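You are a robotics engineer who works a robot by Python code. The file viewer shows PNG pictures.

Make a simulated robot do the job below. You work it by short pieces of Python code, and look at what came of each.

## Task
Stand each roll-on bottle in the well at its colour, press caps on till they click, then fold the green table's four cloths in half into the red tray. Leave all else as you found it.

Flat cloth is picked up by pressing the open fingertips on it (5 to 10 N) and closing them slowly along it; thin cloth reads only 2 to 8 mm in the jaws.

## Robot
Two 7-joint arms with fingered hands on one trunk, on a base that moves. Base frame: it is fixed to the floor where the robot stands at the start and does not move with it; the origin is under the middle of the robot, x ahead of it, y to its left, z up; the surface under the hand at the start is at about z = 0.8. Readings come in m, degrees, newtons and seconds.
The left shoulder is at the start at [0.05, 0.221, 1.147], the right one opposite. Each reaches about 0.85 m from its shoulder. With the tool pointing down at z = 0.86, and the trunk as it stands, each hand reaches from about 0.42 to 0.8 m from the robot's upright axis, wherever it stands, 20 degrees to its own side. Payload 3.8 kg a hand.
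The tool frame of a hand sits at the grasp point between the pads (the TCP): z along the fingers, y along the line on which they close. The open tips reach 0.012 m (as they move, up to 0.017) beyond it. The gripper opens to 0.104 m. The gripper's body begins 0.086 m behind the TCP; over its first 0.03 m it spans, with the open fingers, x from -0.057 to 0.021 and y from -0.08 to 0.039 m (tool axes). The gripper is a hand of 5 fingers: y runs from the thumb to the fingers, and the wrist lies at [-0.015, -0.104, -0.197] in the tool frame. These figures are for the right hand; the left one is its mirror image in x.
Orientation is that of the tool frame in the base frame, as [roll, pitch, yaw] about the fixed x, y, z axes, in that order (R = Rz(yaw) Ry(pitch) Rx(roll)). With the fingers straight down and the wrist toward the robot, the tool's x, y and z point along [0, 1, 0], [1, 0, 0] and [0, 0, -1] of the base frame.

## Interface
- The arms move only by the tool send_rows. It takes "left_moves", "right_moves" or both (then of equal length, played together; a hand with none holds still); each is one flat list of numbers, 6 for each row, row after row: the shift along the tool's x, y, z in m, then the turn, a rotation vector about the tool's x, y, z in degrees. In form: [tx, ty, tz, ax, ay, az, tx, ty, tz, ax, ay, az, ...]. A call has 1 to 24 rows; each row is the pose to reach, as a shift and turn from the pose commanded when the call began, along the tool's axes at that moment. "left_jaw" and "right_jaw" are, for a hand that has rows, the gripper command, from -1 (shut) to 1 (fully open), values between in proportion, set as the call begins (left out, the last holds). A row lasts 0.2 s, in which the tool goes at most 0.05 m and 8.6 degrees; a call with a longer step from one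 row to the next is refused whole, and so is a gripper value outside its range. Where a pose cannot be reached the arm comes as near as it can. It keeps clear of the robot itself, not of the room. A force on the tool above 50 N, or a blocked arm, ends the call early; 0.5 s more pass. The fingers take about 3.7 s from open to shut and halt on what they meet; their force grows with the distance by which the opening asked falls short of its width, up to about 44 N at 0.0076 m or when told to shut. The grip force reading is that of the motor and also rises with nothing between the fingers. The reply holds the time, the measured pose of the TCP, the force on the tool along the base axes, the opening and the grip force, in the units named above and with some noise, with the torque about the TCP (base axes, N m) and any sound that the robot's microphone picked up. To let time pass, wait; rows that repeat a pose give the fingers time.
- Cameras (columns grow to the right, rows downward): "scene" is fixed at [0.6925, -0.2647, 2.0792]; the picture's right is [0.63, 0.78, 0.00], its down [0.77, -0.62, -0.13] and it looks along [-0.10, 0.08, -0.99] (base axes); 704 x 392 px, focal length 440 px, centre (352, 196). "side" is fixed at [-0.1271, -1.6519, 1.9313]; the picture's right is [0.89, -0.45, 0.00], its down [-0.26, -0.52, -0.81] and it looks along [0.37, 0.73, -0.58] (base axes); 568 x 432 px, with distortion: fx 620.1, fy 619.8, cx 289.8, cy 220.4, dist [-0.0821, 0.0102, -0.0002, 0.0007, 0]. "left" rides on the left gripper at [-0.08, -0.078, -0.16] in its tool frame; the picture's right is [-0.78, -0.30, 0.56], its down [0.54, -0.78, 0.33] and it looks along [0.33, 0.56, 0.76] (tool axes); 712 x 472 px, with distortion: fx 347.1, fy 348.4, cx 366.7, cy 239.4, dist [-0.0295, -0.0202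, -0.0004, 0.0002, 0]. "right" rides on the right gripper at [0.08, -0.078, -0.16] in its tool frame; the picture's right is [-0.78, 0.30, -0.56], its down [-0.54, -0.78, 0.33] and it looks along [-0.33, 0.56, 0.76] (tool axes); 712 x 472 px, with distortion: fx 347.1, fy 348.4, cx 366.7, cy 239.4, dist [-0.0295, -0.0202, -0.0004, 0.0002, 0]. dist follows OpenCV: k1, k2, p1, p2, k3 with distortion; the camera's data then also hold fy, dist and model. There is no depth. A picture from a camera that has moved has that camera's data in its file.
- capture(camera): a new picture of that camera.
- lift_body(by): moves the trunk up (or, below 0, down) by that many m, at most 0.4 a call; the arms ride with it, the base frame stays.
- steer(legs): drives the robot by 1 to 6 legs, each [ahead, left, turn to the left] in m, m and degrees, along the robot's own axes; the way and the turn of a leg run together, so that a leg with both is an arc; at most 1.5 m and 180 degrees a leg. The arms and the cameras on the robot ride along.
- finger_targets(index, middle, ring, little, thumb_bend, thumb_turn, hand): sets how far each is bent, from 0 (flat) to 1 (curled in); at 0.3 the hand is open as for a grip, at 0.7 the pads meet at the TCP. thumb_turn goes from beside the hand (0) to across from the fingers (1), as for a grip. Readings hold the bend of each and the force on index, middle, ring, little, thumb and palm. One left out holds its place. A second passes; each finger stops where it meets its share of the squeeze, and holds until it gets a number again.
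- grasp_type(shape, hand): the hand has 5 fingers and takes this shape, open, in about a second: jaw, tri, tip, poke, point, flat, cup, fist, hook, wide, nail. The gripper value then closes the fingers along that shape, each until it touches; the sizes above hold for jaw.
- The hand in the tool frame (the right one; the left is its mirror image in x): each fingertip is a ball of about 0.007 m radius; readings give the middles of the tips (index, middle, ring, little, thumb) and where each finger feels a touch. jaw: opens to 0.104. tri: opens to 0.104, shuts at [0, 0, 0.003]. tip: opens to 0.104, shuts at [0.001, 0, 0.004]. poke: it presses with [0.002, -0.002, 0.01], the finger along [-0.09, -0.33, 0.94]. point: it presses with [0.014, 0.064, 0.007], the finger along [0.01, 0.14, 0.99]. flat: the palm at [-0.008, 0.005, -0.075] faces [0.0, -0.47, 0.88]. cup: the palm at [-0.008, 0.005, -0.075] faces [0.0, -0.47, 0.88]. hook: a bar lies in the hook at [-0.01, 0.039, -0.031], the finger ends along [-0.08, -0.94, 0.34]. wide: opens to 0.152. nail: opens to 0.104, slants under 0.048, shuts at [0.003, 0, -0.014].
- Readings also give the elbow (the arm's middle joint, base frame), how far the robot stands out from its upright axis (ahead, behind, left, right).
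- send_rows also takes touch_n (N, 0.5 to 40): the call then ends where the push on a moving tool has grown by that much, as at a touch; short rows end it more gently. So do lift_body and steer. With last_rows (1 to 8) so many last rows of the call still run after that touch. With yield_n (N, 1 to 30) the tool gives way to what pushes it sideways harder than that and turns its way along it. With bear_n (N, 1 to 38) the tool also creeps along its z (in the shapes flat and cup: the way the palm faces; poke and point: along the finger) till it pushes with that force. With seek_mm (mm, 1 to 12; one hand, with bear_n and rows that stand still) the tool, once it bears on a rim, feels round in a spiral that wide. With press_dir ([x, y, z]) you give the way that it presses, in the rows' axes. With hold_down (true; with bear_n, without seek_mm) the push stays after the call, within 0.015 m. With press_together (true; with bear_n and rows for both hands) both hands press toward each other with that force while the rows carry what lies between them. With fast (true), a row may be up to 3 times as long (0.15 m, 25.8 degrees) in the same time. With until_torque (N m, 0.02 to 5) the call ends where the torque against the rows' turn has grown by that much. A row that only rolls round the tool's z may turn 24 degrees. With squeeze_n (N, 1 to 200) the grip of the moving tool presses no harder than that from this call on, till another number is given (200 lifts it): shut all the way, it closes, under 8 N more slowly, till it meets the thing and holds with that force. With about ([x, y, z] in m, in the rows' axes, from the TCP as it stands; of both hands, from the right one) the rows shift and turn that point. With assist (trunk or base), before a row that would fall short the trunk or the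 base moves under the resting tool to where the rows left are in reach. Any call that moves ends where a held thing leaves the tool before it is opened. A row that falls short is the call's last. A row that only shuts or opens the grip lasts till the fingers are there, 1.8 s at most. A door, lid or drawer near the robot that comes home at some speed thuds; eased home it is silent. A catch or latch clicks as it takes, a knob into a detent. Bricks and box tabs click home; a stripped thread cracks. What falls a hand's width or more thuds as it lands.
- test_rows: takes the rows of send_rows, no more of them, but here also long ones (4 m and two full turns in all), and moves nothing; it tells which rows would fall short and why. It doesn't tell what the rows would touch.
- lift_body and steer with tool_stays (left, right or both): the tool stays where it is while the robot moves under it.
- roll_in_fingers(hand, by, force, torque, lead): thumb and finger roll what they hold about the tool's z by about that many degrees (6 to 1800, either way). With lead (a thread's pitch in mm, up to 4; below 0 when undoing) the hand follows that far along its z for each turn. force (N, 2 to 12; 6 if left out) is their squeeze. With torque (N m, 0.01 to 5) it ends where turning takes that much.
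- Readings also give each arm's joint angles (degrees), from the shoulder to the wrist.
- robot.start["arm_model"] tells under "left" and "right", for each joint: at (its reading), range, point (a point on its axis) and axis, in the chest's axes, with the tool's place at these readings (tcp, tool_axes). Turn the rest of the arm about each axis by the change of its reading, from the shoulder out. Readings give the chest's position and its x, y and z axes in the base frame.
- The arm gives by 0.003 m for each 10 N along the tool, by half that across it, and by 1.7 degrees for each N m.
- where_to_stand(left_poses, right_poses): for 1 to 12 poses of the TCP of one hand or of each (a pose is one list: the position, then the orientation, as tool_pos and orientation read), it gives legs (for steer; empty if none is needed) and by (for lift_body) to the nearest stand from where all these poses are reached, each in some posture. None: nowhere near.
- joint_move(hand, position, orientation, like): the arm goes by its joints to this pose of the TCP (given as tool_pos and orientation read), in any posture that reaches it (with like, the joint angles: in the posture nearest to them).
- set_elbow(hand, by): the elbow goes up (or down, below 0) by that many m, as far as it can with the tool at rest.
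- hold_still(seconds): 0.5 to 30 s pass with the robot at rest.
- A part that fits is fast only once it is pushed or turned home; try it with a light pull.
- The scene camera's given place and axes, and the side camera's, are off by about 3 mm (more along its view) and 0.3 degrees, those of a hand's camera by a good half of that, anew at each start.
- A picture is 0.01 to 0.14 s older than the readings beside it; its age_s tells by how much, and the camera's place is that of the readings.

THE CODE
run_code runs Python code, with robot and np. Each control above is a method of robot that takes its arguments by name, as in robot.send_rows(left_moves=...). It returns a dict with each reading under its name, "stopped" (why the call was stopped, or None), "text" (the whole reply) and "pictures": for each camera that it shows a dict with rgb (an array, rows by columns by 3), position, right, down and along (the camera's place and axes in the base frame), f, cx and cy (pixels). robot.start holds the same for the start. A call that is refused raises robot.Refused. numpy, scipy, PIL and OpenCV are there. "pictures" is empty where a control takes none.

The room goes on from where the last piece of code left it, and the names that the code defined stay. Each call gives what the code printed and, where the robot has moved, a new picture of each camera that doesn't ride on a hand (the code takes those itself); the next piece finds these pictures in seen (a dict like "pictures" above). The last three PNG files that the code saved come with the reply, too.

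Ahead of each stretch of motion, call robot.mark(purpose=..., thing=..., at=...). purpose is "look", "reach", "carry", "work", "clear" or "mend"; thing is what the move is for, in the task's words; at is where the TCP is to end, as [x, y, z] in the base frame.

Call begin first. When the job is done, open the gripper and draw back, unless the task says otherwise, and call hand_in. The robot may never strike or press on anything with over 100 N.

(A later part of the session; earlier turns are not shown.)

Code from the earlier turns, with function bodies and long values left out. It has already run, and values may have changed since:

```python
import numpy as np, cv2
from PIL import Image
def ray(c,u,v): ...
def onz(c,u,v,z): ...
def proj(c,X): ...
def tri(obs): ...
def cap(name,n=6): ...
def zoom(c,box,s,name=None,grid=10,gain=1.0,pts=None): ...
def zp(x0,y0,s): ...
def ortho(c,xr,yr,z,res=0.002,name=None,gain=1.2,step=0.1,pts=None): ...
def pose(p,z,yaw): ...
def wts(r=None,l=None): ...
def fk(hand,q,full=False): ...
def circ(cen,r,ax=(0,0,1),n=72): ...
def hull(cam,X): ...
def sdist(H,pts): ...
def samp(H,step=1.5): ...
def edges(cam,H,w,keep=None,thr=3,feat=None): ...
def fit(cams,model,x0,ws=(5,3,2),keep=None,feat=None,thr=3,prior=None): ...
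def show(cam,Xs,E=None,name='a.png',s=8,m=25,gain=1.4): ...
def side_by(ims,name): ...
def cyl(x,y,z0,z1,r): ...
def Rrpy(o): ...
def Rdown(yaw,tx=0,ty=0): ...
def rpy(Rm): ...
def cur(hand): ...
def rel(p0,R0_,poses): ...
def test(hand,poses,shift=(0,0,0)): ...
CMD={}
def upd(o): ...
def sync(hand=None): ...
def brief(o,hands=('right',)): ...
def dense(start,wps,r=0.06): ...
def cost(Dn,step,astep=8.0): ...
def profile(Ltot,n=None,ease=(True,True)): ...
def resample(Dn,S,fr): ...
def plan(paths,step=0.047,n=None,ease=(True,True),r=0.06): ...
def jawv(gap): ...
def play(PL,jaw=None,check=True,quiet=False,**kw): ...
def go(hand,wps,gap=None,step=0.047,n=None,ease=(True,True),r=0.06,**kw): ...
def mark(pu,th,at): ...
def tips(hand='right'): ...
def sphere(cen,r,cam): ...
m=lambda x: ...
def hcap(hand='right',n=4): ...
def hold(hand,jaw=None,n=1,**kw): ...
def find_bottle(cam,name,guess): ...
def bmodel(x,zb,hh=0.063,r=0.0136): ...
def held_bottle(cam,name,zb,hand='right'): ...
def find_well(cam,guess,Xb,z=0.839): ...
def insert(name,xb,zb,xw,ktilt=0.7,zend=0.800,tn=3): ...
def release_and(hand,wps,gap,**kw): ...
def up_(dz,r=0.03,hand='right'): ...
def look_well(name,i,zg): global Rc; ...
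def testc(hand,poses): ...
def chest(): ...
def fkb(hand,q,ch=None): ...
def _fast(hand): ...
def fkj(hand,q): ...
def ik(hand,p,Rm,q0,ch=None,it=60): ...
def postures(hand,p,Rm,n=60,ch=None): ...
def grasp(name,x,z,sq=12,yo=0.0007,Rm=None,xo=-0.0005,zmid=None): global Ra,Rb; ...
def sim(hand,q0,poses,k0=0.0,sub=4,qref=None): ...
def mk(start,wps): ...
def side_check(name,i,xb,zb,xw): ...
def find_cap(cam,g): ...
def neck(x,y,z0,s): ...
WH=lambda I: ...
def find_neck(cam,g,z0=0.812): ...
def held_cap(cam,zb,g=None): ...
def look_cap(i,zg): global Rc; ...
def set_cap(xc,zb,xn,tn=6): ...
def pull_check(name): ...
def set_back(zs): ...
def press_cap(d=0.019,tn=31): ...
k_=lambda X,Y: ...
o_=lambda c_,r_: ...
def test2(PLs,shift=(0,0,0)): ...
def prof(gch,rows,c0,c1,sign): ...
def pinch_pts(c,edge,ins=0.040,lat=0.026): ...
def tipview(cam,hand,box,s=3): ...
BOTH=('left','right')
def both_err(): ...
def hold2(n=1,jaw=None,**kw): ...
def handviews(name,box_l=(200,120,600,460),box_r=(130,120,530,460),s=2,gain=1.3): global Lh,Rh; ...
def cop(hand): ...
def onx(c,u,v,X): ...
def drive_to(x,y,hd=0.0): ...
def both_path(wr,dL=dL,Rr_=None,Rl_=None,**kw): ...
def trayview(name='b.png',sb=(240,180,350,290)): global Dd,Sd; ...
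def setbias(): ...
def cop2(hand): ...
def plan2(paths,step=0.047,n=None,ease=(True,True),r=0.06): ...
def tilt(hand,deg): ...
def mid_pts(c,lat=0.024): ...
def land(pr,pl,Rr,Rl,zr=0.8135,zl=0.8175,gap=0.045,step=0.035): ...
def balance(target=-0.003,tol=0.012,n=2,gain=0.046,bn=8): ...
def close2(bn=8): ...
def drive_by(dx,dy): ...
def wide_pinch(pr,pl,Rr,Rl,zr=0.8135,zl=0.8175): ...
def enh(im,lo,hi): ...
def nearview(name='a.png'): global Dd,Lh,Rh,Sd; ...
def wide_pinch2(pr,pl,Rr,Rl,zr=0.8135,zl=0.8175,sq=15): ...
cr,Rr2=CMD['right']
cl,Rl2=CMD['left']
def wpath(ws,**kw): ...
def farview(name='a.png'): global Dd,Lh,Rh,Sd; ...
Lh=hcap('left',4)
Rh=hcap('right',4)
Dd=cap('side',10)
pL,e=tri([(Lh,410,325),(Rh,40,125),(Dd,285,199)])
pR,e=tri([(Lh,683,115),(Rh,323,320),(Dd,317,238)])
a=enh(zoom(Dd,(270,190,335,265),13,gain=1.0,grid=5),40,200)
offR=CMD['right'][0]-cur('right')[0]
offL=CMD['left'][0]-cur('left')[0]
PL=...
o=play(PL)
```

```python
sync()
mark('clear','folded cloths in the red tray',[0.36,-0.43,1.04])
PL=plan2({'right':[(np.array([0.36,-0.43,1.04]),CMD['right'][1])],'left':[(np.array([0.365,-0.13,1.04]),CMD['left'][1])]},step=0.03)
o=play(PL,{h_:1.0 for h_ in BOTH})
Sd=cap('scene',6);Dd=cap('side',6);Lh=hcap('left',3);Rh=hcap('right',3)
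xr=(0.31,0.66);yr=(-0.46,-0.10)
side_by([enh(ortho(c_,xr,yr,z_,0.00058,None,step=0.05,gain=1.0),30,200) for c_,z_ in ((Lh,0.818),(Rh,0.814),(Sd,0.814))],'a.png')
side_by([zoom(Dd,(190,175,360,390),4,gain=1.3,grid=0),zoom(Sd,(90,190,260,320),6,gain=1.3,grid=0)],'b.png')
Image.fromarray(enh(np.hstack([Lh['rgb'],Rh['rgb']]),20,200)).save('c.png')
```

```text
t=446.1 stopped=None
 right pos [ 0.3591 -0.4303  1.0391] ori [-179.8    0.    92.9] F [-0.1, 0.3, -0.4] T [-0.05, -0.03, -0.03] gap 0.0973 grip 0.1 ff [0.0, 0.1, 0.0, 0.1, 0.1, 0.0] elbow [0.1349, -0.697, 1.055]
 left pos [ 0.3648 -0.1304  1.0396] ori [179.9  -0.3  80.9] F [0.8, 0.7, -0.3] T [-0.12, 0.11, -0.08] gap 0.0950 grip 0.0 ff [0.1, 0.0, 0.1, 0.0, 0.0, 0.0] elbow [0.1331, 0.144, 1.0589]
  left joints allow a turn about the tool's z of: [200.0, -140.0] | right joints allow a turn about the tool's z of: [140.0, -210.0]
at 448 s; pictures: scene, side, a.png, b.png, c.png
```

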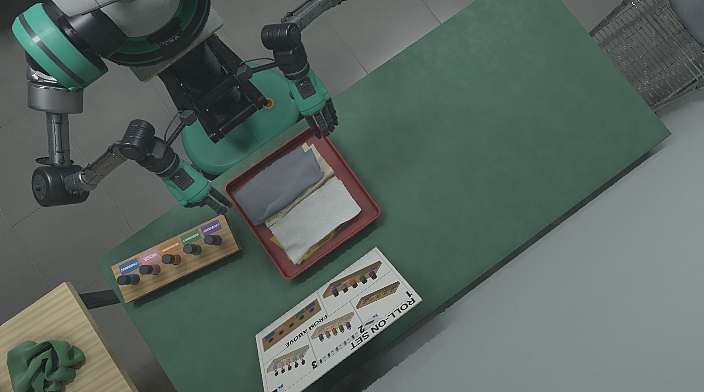

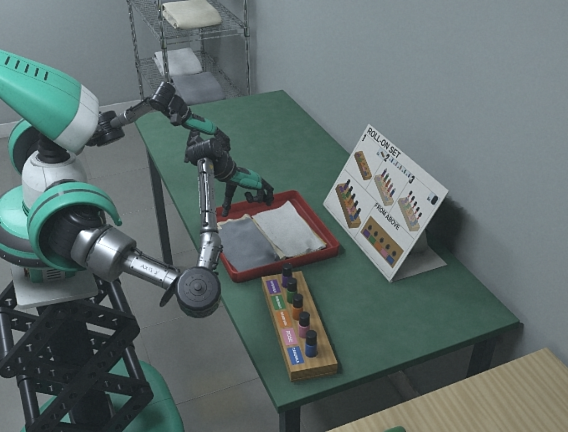

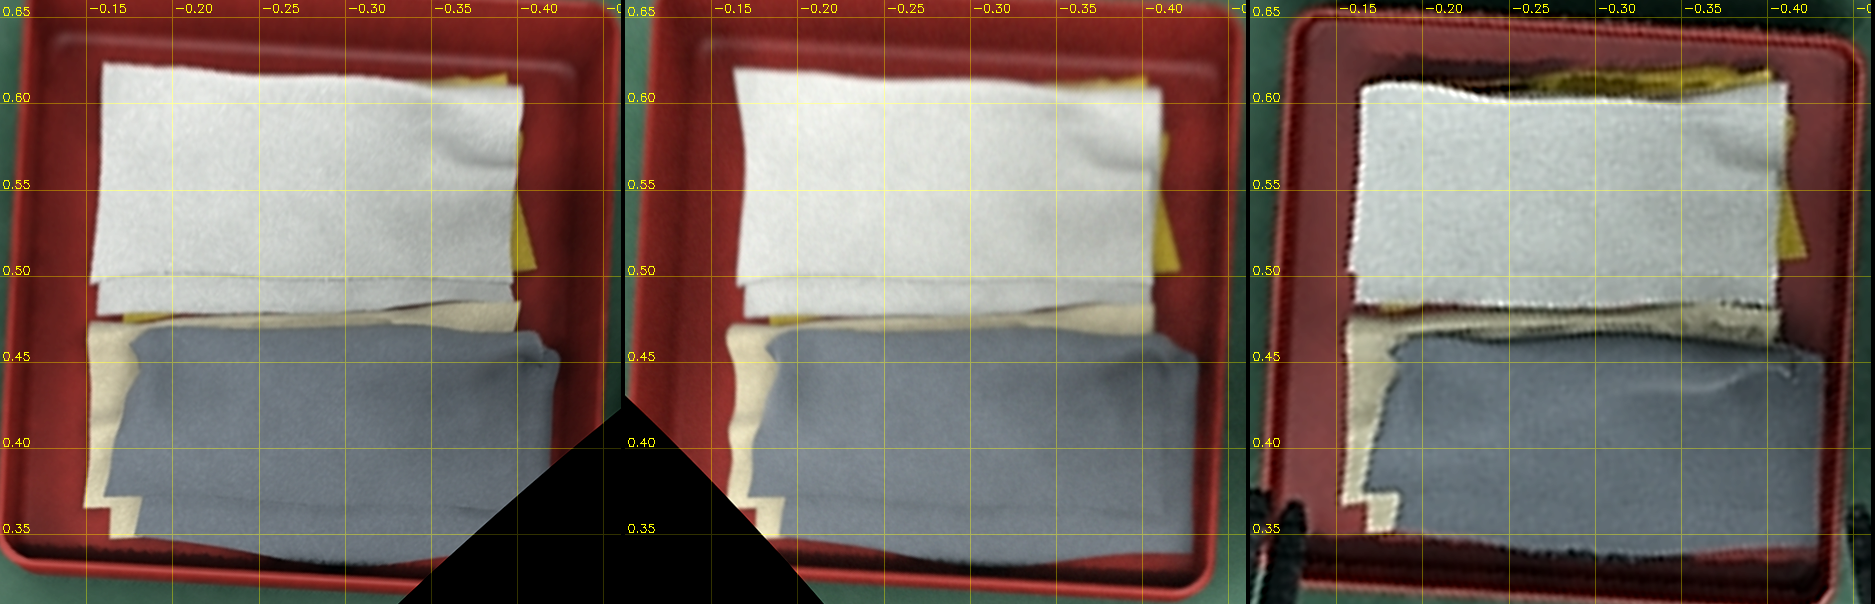

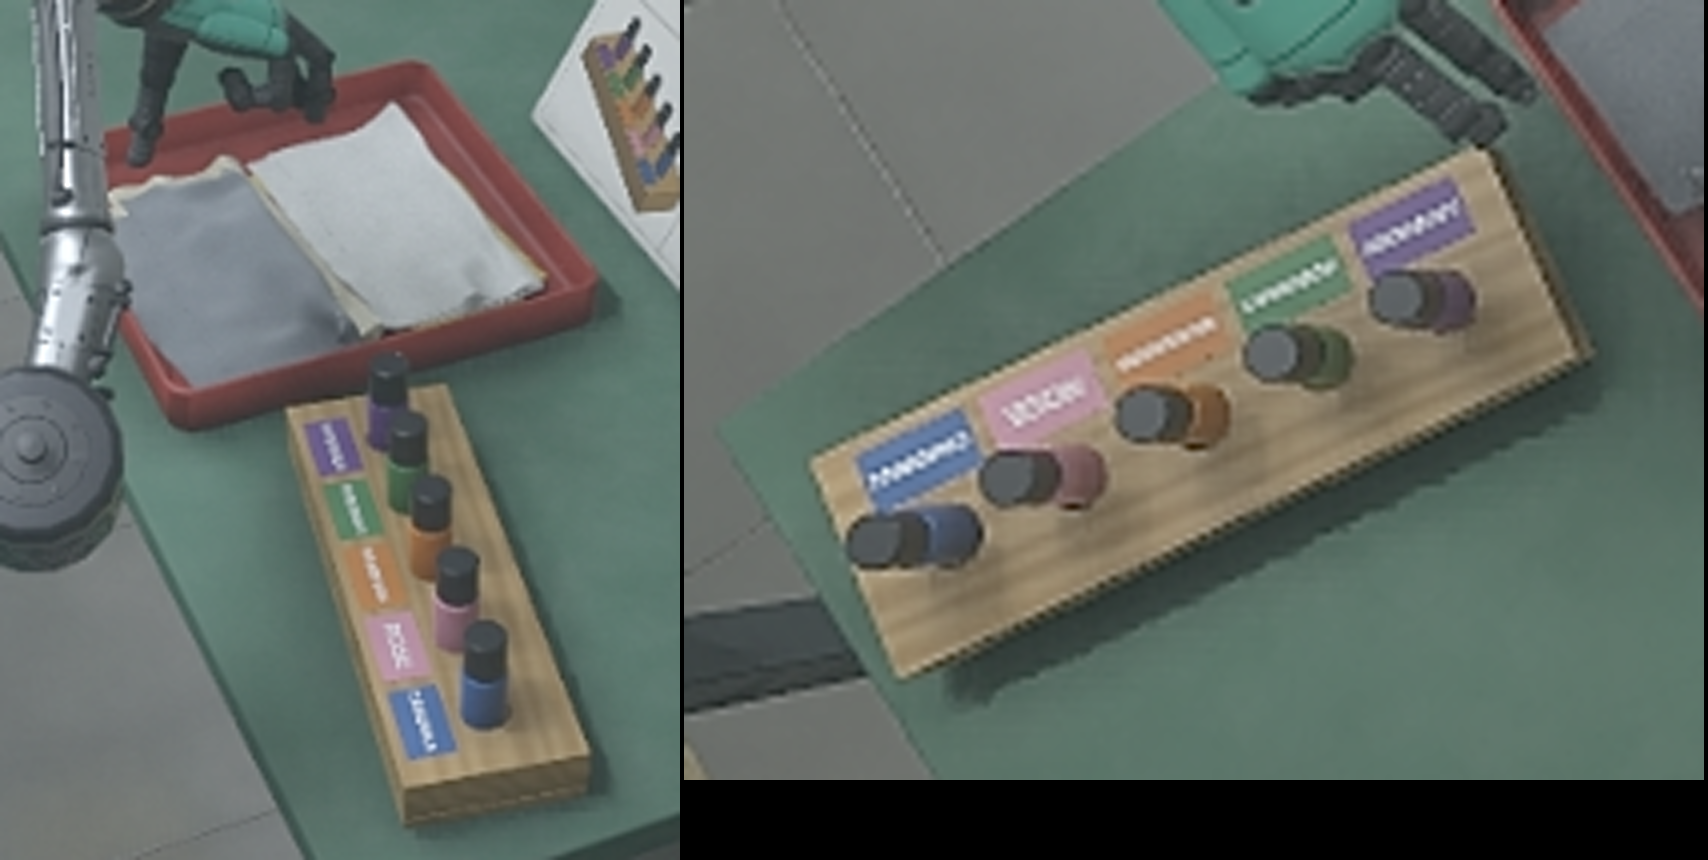

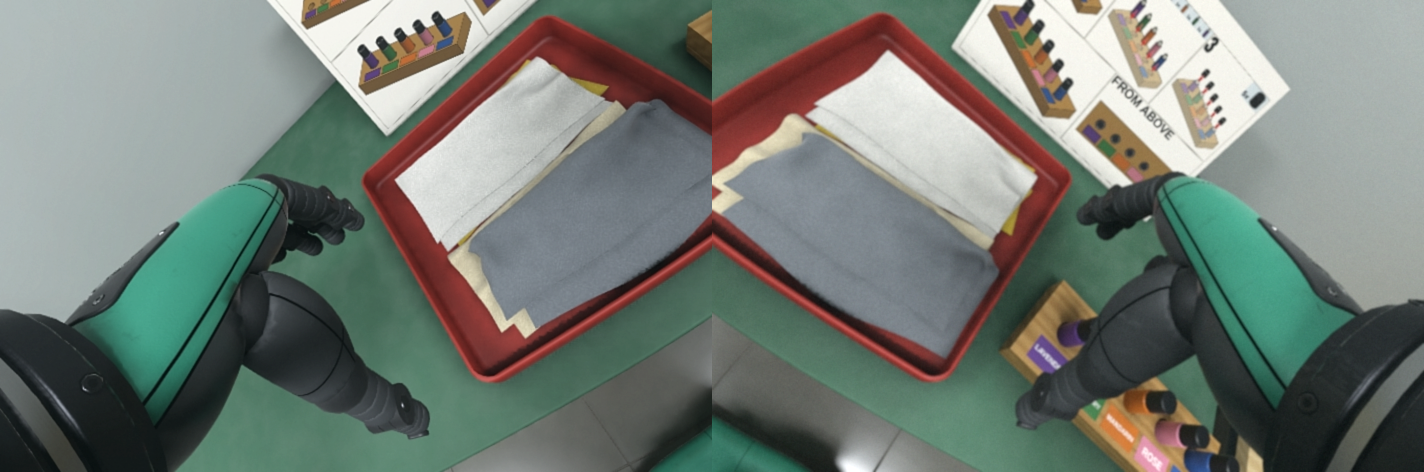

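```python
Rh=hcap('right',10)
a=ortho(Rh,(0.32,0.49),(-0.45,-0.14),0.814,0.0003,None,step=0.02,gain=1.0)
Image.fromarray(enh(a,60,130)).save('a.png')
S0=robot.start['pictures']['scene']['rgb'];D0=robot.start['pictures']['side']['rgb']
Image.fromarray(np.vstack([np.hstack([S0,Sd['rgb']]),np.pad(np.hstack([D0,Dd['rgb']]),((0,0),(0,2*704-2*568),(0,0)))])).save('b.png')
```

```text
at 451 s; pictures: a.png, b.png
```

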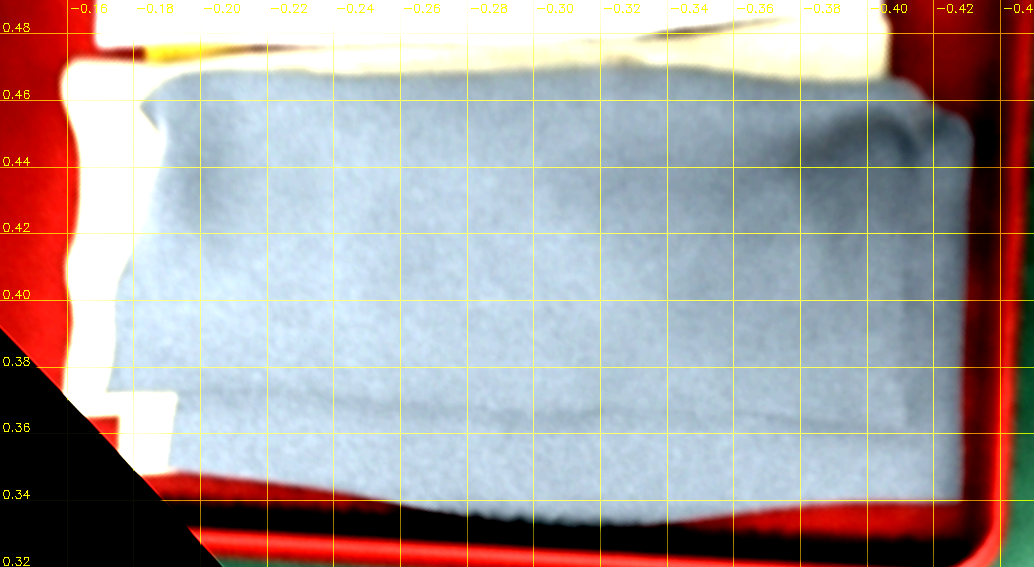

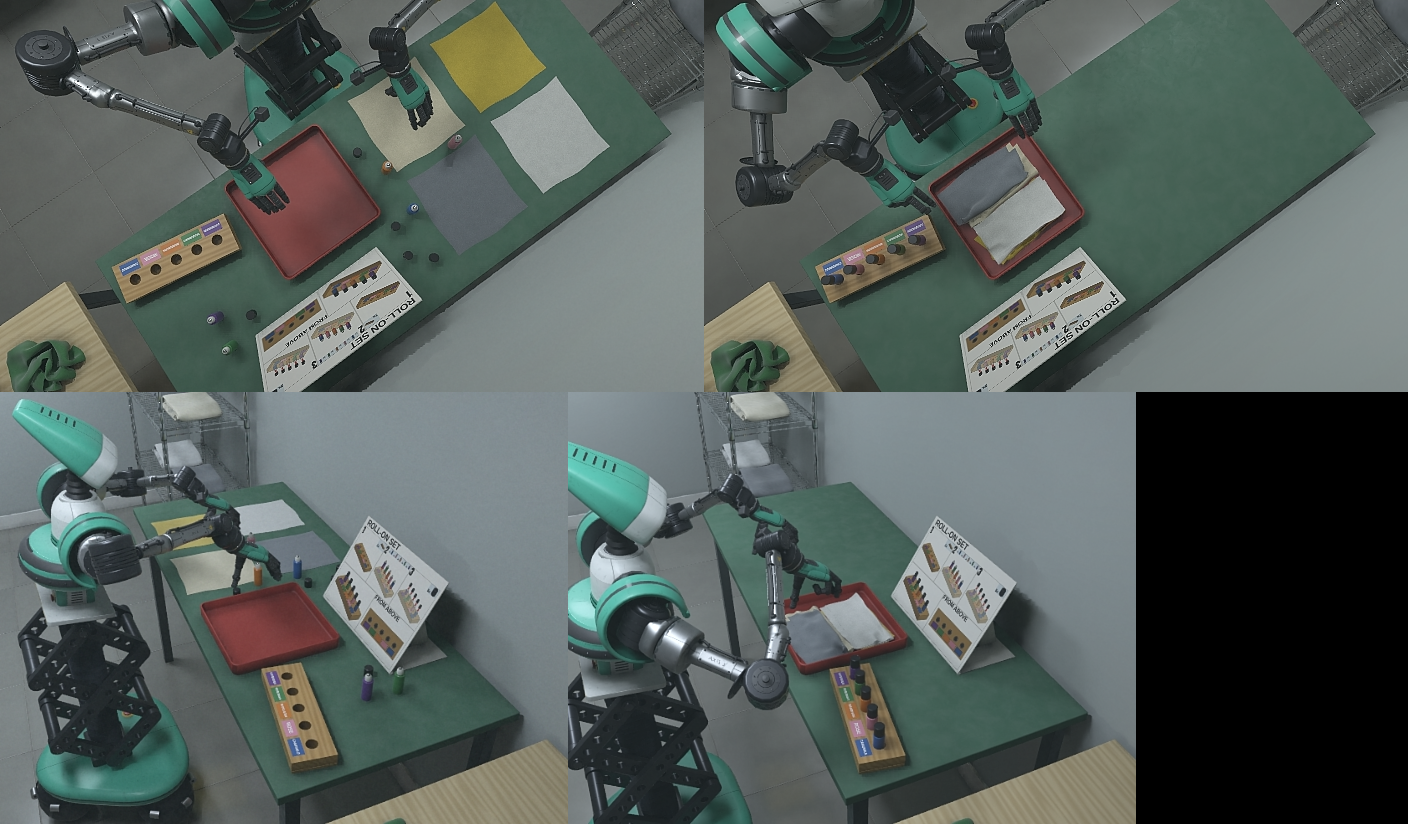

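Request:
hand_in()

```text
Handed in.
```

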